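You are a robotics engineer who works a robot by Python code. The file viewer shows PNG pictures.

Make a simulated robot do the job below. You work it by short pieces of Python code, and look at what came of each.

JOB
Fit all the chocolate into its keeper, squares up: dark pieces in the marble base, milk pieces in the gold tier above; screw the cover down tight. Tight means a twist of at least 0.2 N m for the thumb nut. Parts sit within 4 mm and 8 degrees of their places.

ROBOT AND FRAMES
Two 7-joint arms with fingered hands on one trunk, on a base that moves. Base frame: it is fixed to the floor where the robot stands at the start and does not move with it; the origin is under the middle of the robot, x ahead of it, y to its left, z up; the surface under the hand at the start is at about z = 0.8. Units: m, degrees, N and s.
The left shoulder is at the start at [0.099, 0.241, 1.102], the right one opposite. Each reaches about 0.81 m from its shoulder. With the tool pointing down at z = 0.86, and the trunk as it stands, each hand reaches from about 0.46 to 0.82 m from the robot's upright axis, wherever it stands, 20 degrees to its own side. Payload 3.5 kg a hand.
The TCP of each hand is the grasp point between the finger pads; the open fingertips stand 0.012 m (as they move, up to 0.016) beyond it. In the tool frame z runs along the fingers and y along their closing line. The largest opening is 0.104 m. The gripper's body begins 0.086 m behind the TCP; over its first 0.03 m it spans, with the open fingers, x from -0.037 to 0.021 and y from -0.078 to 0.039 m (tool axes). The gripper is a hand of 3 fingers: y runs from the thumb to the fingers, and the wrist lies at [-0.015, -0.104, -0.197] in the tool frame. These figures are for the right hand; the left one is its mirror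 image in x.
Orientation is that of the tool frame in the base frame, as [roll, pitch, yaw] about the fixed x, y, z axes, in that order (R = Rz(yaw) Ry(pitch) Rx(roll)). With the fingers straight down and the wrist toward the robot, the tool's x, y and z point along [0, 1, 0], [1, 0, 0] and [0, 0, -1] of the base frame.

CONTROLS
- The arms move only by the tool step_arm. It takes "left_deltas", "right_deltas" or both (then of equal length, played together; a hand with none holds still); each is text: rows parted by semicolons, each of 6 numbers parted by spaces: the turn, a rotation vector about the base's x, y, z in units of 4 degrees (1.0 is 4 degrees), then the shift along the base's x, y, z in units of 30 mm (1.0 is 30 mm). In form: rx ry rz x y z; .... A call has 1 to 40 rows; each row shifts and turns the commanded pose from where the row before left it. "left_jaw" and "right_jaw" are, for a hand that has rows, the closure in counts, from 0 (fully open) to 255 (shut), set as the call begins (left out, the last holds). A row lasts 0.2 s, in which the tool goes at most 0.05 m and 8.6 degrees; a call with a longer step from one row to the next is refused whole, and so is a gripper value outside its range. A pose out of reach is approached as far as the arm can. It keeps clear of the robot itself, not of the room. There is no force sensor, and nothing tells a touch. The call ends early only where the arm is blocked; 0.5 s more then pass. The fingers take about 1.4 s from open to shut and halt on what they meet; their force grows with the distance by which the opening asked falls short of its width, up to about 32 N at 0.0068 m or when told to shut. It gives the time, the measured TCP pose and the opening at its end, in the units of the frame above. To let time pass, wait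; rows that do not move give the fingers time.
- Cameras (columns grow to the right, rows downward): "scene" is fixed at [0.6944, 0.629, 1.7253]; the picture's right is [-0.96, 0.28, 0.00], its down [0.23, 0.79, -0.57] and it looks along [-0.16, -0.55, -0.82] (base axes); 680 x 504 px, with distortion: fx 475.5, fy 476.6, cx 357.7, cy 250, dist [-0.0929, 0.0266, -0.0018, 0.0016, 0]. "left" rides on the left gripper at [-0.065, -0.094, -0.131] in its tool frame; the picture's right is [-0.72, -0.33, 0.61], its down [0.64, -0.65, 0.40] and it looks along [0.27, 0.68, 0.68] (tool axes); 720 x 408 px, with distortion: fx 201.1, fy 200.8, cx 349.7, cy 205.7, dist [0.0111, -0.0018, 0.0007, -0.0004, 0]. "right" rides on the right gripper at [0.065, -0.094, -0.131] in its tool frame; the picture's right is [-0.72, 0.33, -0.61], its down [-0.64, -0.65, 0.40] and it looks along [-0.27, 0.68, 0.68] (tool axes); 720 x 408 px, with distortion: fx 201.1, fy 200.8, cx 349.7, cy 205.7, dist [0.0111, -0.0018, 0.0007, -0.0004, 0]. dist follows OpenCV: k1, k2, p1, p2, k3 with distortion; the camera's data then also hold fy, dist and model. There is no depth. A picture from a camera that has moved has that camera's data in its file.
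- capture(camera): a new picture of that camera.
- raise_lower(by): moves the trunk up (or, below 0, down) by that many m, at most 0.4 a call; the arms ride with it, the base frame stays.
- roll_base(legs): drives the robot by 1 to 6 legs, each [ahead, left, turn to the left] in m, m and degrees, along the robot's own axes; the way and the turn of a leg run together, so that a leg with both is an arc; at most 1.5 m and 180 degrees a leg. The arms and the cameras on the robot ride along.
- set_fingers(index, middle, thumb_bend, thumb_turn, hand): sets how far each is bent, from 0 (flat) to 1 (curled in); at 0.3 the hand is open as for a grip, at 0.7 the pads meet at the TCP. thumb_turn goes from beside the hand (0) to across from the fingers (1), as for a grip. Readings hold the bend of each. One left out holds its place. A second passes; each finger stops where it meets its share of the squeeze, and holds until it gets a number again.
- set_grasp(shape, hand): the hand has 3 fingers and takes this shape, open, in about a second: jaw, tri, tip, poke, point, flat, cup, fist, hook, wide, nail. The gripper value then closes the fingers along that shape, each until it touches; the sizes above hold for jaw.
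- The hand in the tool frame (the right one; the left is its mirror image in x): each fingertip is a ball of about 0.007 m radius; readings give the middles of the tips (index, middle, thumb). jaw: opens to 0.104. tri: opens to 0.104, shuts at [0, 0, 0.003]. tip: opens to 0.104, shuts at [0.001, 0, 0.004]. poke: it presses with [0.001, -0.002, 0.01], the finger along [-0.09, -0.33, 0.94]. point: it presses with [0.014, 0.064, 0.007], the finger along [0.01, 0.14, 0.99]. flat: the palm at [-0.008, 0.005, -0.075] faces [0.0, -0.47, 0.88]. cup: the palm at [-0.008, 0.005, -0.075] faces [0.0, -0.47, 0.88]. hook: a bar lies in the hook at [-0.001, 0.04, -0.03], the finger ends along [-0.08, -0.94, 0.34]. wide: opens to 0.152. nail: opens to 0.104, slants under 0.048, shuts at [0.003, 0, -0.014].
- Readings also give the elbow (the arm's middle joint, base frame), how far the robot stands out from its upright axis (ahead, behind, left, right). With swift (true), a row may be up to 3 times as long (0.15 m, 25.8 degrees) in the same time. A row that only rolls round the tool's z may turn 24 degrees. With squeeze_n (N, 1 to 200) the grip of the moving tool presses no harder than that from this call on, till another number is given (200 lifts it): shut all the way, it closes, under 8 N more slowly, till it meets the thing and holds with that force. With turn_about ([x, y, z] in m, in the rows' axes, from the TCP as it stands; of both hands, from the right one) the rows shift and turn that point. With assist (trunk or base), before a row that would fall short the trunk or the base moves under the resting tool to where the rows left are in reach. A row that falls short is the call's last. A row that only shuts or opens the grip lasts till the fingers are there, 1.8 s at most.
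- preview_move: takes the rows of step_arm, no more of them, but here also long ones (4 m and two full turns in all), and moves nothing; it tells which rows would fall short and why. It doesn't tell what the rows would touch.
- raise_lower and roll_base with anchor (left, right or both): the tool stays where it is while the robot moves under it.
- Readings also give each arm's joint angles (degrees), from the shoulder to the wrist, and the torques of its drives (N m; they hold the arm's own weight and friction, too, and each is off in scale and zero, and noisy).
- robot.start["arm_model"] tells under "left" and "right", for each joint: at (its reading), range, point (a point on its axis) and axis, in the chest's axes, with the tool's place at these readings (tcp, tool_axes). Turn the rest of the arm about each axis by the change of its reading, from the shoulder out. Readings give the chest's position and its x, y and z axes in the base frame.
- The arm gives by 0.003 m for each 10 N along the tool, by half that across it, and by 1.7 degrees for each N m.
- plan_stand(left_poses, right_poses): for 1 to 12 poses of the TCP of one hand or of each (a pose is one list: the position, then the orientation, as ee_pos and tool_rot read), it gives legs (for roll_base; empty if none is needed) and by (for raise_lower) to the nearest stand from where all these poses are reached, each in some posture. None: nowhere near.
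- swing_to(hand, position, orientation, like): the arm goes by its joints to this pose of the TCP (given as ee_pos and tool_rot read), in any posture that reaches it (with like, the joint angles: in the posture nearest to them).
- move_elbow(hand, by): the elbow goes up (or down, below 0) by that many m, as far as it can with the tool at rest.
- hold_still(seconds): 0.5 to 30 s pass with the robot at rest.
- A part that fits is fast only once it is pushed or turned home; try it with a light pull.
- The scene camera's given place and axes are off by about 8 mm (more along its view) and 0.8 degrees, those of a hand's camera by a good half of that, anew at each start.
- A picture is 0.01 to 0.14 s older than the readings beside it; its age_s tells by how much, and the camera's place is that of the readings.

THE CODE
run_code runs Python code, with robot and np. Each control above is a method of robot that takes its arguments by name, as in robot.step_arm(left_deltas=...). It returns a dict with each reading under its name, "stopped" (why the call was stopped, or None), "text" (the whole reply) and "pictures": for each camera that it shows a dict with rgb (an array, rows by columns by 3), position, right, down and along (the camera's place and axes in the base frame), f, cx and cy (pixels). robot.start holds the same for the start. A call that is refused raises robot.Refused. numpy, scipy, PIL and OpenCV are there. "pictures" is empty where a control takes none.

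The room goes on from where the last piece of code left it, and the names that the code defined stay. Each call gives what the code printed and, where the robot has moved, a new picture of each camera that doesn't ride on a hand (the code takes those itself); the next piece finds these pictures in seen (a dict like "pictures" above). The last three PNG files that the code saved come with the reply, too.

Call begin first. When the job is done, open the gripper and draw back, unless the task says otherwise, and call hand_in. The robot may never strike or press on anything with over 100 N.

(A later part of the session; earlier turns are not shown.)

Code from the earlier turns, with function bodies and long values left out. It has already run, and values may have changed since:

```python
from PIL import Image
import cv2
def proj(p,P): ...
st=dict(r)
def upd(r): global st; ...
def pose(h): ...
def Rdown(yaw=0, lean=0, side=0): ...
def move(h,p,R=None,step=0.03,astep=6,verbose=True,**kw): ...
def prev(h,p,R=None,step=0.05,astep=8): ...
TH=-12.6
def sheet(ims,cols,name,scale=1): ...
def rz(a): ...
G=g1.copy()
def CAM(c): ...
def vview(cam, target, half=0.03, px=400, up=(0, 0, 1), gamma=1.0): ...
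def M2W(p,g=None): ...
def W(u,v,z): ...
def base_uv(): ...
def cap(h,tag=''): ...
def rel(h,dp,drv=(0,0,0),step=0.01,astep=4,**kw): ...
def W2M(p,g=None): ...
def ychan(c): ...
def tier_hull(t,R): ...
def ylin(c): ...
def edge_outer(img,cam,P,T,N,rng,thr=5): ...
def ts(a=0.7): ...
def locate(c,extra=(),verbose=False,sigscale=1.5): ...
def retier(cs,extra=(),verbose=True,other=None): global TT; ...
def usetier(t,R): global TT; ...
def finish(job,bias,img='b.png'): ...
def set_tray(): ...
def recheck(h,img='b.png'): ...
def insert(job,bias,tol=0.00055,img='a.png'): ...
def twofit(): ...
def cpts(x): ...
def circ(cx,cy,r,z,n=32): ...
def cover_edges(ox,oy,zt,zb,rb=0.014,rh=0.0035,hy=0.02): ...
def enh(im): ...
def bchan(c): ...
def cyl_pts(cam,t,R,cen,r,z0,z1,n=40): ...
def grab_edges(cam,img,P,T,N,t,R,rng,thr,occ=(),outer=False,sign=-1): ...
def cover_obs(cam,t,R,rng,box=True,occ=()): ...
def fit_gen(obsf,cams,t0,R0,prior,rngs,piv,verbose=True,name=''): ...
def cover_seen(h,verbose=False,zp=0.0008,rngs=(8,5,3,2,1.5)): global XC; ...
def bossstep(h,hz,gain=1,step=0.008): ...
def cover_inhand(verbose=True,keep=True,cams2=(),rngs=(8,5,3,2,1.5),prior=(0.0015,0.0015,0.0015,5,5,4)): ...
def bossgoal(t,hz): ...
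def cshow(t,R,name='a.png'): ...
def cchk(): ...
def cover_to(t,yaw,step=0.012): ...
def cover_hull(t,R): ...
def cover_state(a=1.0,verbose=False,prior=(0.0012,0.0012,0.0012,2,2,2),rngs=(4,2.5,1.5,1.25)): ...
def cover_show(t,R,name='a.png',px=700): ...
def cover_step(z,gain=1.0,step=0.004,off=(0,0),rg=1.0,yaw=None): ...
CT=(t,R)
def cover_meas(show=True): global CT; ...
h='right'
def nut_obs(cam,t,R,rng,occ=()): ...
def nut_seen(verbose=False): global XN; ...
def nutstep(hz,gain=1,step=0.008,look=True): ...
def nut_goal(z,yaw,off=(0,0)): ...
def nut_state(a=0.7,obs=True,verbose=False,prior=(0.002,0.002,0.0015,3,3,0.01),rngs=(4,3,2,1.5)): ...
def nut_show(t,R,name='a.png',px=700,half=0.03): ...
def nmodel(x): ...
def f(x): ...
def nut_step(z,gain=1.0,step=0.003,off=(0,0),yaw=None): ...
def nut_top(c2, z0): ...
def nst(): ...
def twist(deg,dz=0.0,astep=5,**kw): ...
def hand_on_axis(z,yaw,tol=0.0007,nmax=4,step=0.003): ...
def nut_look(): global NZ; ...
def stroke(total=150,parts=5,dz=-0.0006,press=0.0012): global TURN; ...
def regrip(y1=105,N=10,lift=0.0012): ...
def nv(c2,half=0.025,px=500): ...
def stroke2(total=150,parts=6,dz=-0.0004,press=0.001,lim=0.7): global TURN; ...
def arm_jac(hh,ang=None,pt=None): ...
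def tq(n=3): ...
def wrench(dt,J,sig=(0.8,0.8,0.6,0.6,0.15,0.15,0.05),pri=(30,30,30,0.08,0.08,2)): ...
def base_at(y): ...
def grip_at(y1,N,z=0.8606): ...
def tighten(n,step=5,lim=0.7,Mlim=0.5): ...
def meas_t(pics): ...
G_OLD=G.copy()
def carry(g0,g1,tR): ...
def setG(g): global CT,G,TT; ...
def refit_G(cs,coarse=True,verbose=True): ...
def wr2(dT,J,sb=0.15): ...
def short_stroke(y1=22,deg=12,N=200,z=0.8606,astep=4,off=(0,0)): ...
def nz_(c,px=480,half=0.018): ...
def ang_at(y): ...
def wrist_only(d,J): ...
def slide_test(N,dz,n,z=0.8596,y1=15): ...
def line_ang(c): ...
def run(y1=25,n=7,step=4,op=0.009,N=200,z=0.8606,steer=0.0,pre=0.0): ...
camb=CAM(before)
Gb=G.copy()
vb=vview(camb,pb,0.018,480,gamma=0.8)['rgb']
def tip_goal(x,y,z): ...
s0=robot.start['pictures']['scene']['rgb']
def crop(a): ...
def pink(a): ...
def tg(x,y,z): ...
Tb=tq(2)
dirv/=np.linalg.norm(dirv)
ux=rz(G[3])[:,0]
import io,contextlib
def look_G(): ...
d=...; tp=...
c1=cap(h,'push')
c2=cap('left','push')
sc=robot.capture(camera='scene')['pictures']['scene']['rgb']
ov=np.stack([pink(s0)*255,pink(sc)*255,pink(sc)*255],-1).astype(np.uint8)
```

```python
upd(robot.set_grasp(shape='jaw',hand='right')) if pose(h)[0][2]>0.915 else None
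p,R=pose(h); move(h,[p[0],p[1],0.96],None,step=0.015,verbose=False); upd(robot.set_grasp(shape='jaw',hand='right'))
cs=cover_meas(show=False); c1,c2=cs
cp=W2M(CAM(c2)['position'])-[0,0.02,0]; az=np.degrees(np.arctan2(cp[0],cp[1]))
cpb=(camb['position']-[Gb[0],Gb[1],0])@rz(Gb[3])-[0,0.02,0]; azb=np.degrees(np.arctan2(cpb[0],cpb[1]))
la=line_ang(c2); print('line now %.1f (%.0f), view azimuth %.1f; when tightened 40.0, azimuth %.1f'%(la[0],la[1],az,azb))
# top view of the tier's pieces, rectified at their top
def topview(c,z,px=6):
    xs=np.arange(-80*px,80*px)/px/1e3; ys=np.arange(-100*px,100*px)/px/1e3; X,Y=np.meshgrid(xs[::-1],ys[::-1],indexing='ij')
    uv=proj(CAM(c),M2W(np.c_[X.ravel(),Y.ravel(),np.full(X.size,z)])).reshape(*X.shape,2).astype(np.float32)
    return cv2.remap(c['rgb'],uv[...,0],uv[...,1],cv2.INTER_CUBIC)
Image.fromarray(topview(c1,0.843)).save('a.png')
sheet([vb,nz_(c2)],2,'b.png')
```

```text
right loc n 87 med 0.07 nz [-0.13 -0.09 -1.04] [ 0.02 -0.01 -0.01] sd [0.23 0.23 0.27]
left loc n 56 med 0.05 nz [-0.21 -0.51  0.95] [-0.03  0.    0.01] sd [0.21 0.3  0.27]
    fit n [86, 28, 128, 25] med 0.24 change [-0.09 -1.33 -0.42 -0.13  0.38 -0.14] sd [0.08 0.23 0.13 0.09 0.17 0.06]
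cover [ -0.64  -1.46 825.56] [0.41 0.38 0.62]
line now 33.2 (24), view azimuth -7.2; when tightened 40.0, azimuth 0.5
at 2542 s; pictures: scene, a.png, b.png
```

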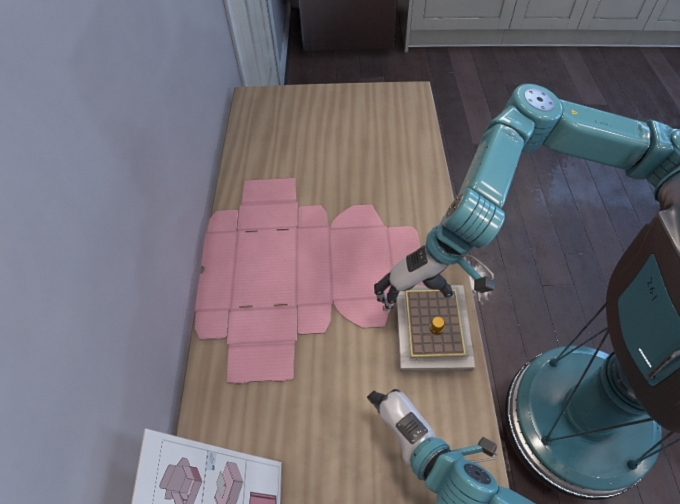

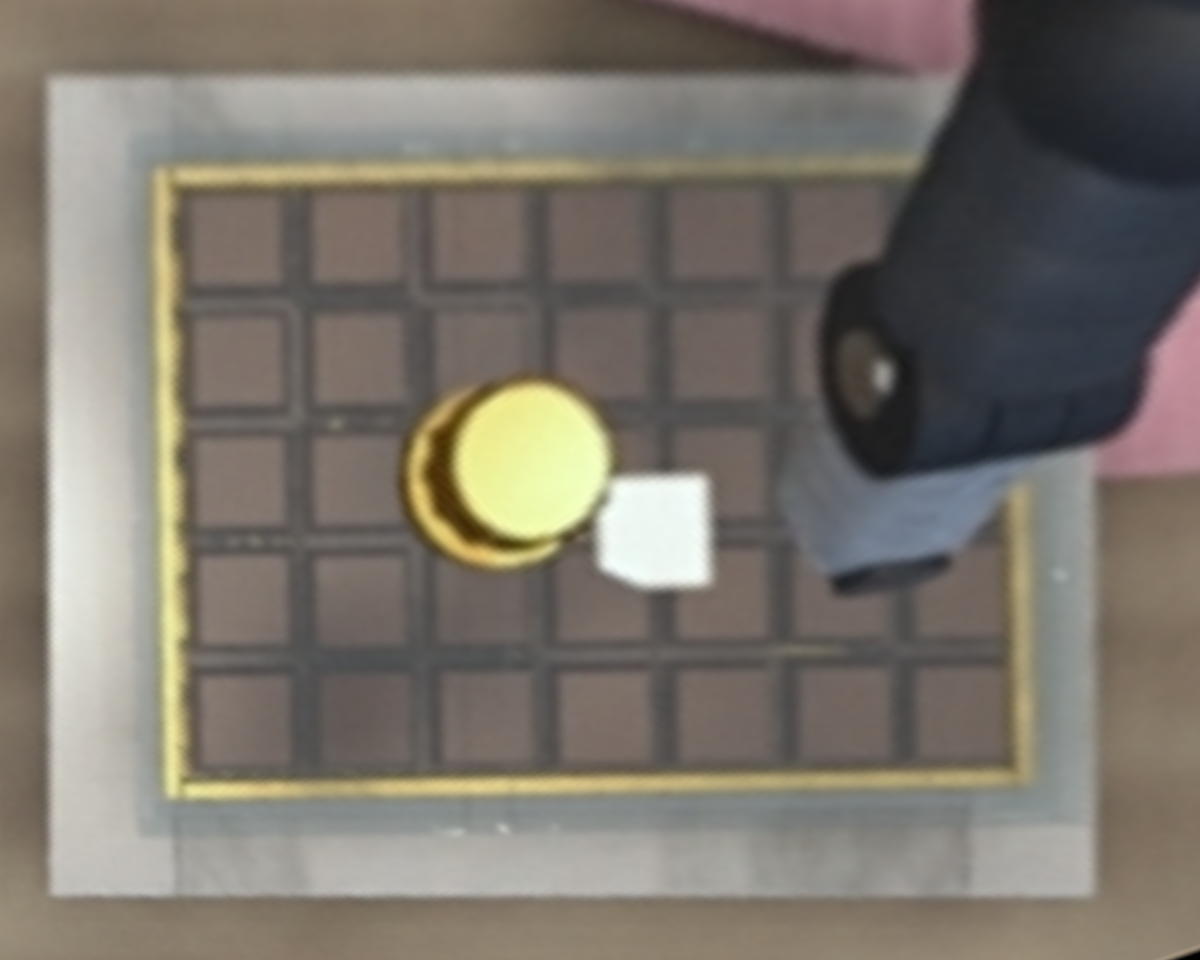

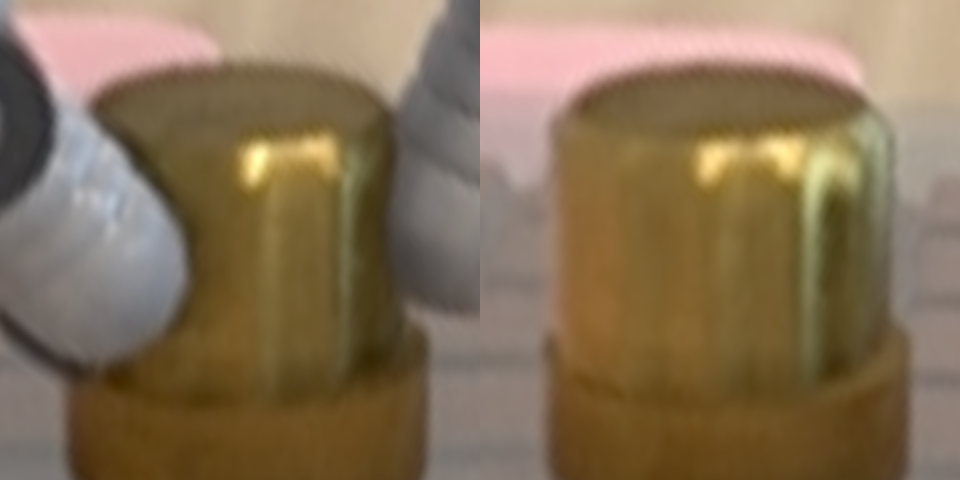

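```python
b=base_uv(); print(b)
for hh,sg in(('left',1),('right',-1)):
    p,R=pose(hh)
    up=np.array([p[0],p[1],1.0]); t=prev(hh,up,R)
    if 'every row' in t: move(hh,up,R,step=0.02,verbose=False)
    else: print(hh,t[:150])
pl=W(b[0]+0.56,b[1]+0.24,1.03); Rl=Rdown(TH-15); t=prev('left',pl,Rl); print(t[:60])
if 'every row' in t: move('left',pl,Rl)
upd(robot.set_grasp(shape='jaw',hand='left'))
pr=W(b[0]+0.56,b[1]-0.30,1.03); Rr=Rdown(TH+15); t=prev('right',pr,Rr); print(t[:60])
if 'every row' in t: move('right',pr,Rr)
upd(robot.hold_still(seconds=2))
print(st['left_width'],st['right_width'],st['left_ee_pos'],st['right_ee_pos'])
c1=cap('right','end'); c2=cap('left','end')
locate(c1,[cover_hull(*CT)],True); locate(c2,[cover_hull(*CT)],True)
sheet([vview(CAM(c1),M2W([0,0,0.835]),0.12,650,gamma=0.8)['rgb'],vview(CAM(c2),M2W([0,0,0.835]),0.12,650,gamma=0.8)['rgb']],2,'a.png')
Image.fromarray(np.hstack([c2['rgb'],c1['rgb']])).save('b.png')
```

```text
[-0.1931  0.4337]
right at [0.4819 0.2797 1.0028] err mm [-0.8 -1.   2.8] deg [-0.02 -0.1   0.1 ]
every row is in reach
left fingertips at the last pose, as n
left at [0.5073 0.58   1.0298] err mm [ 2.2  2.5 -0.2] deg [-0.36 -0.04  0.3 ]
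every row is in reach
right fingertips at the last pose, as 
right at [0.3904 0.0512 1.0312] err mm [3.1 0.7 1.2] deg [0.2  0.11 0.3 ]
0.103 0.097 [0.5074, 0.5797, 1.0298] [0.3906, 0.0513, 1.0312]
right loc n 64 med 0.07 nz [-0.22  0.11 -0.15] [ 0.01  0.02 -0.04] sd [0.37 0.31 0.6 ]
left loc n 58 med 0.08 nz [ 0.83 -0.14 -0.31] [ 0.01 -0.05 -0.  ] sd [0.4  0.46 0.63]
at 2559 s; pictures: scene, a.png, b.png
```

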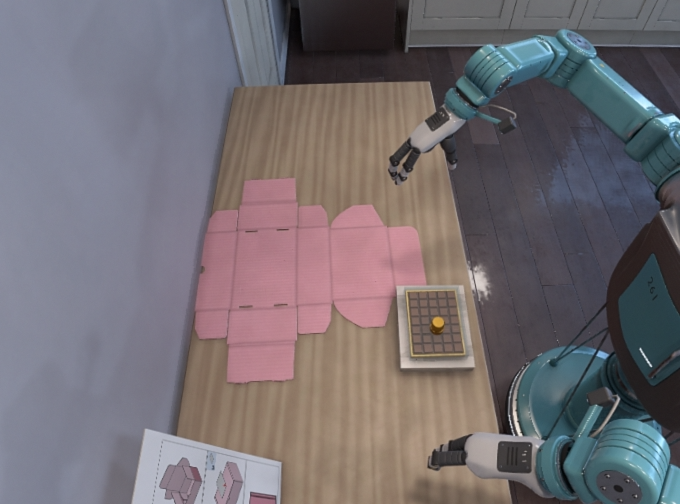

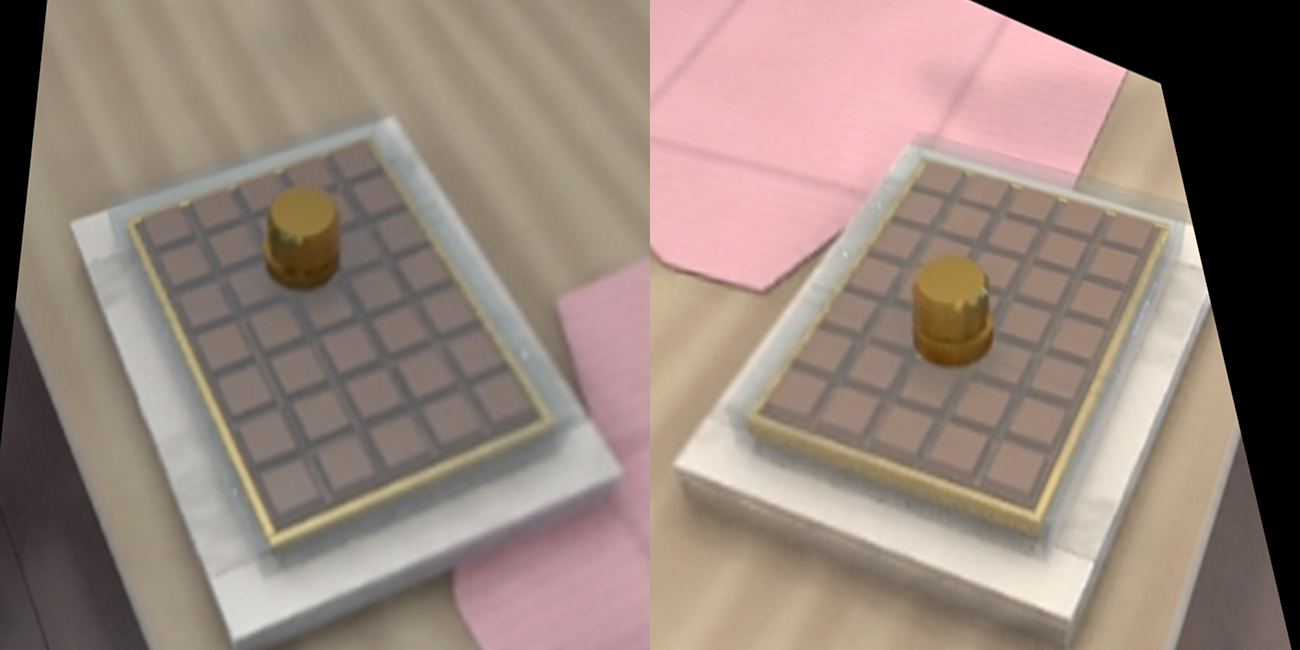

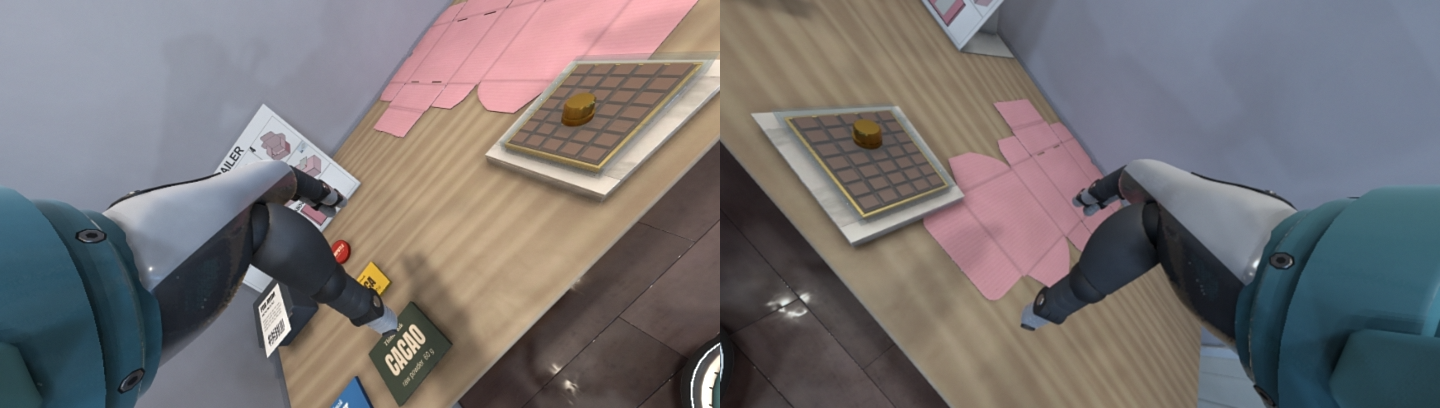

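Request:
hand_in()

```text
Handed in.
```

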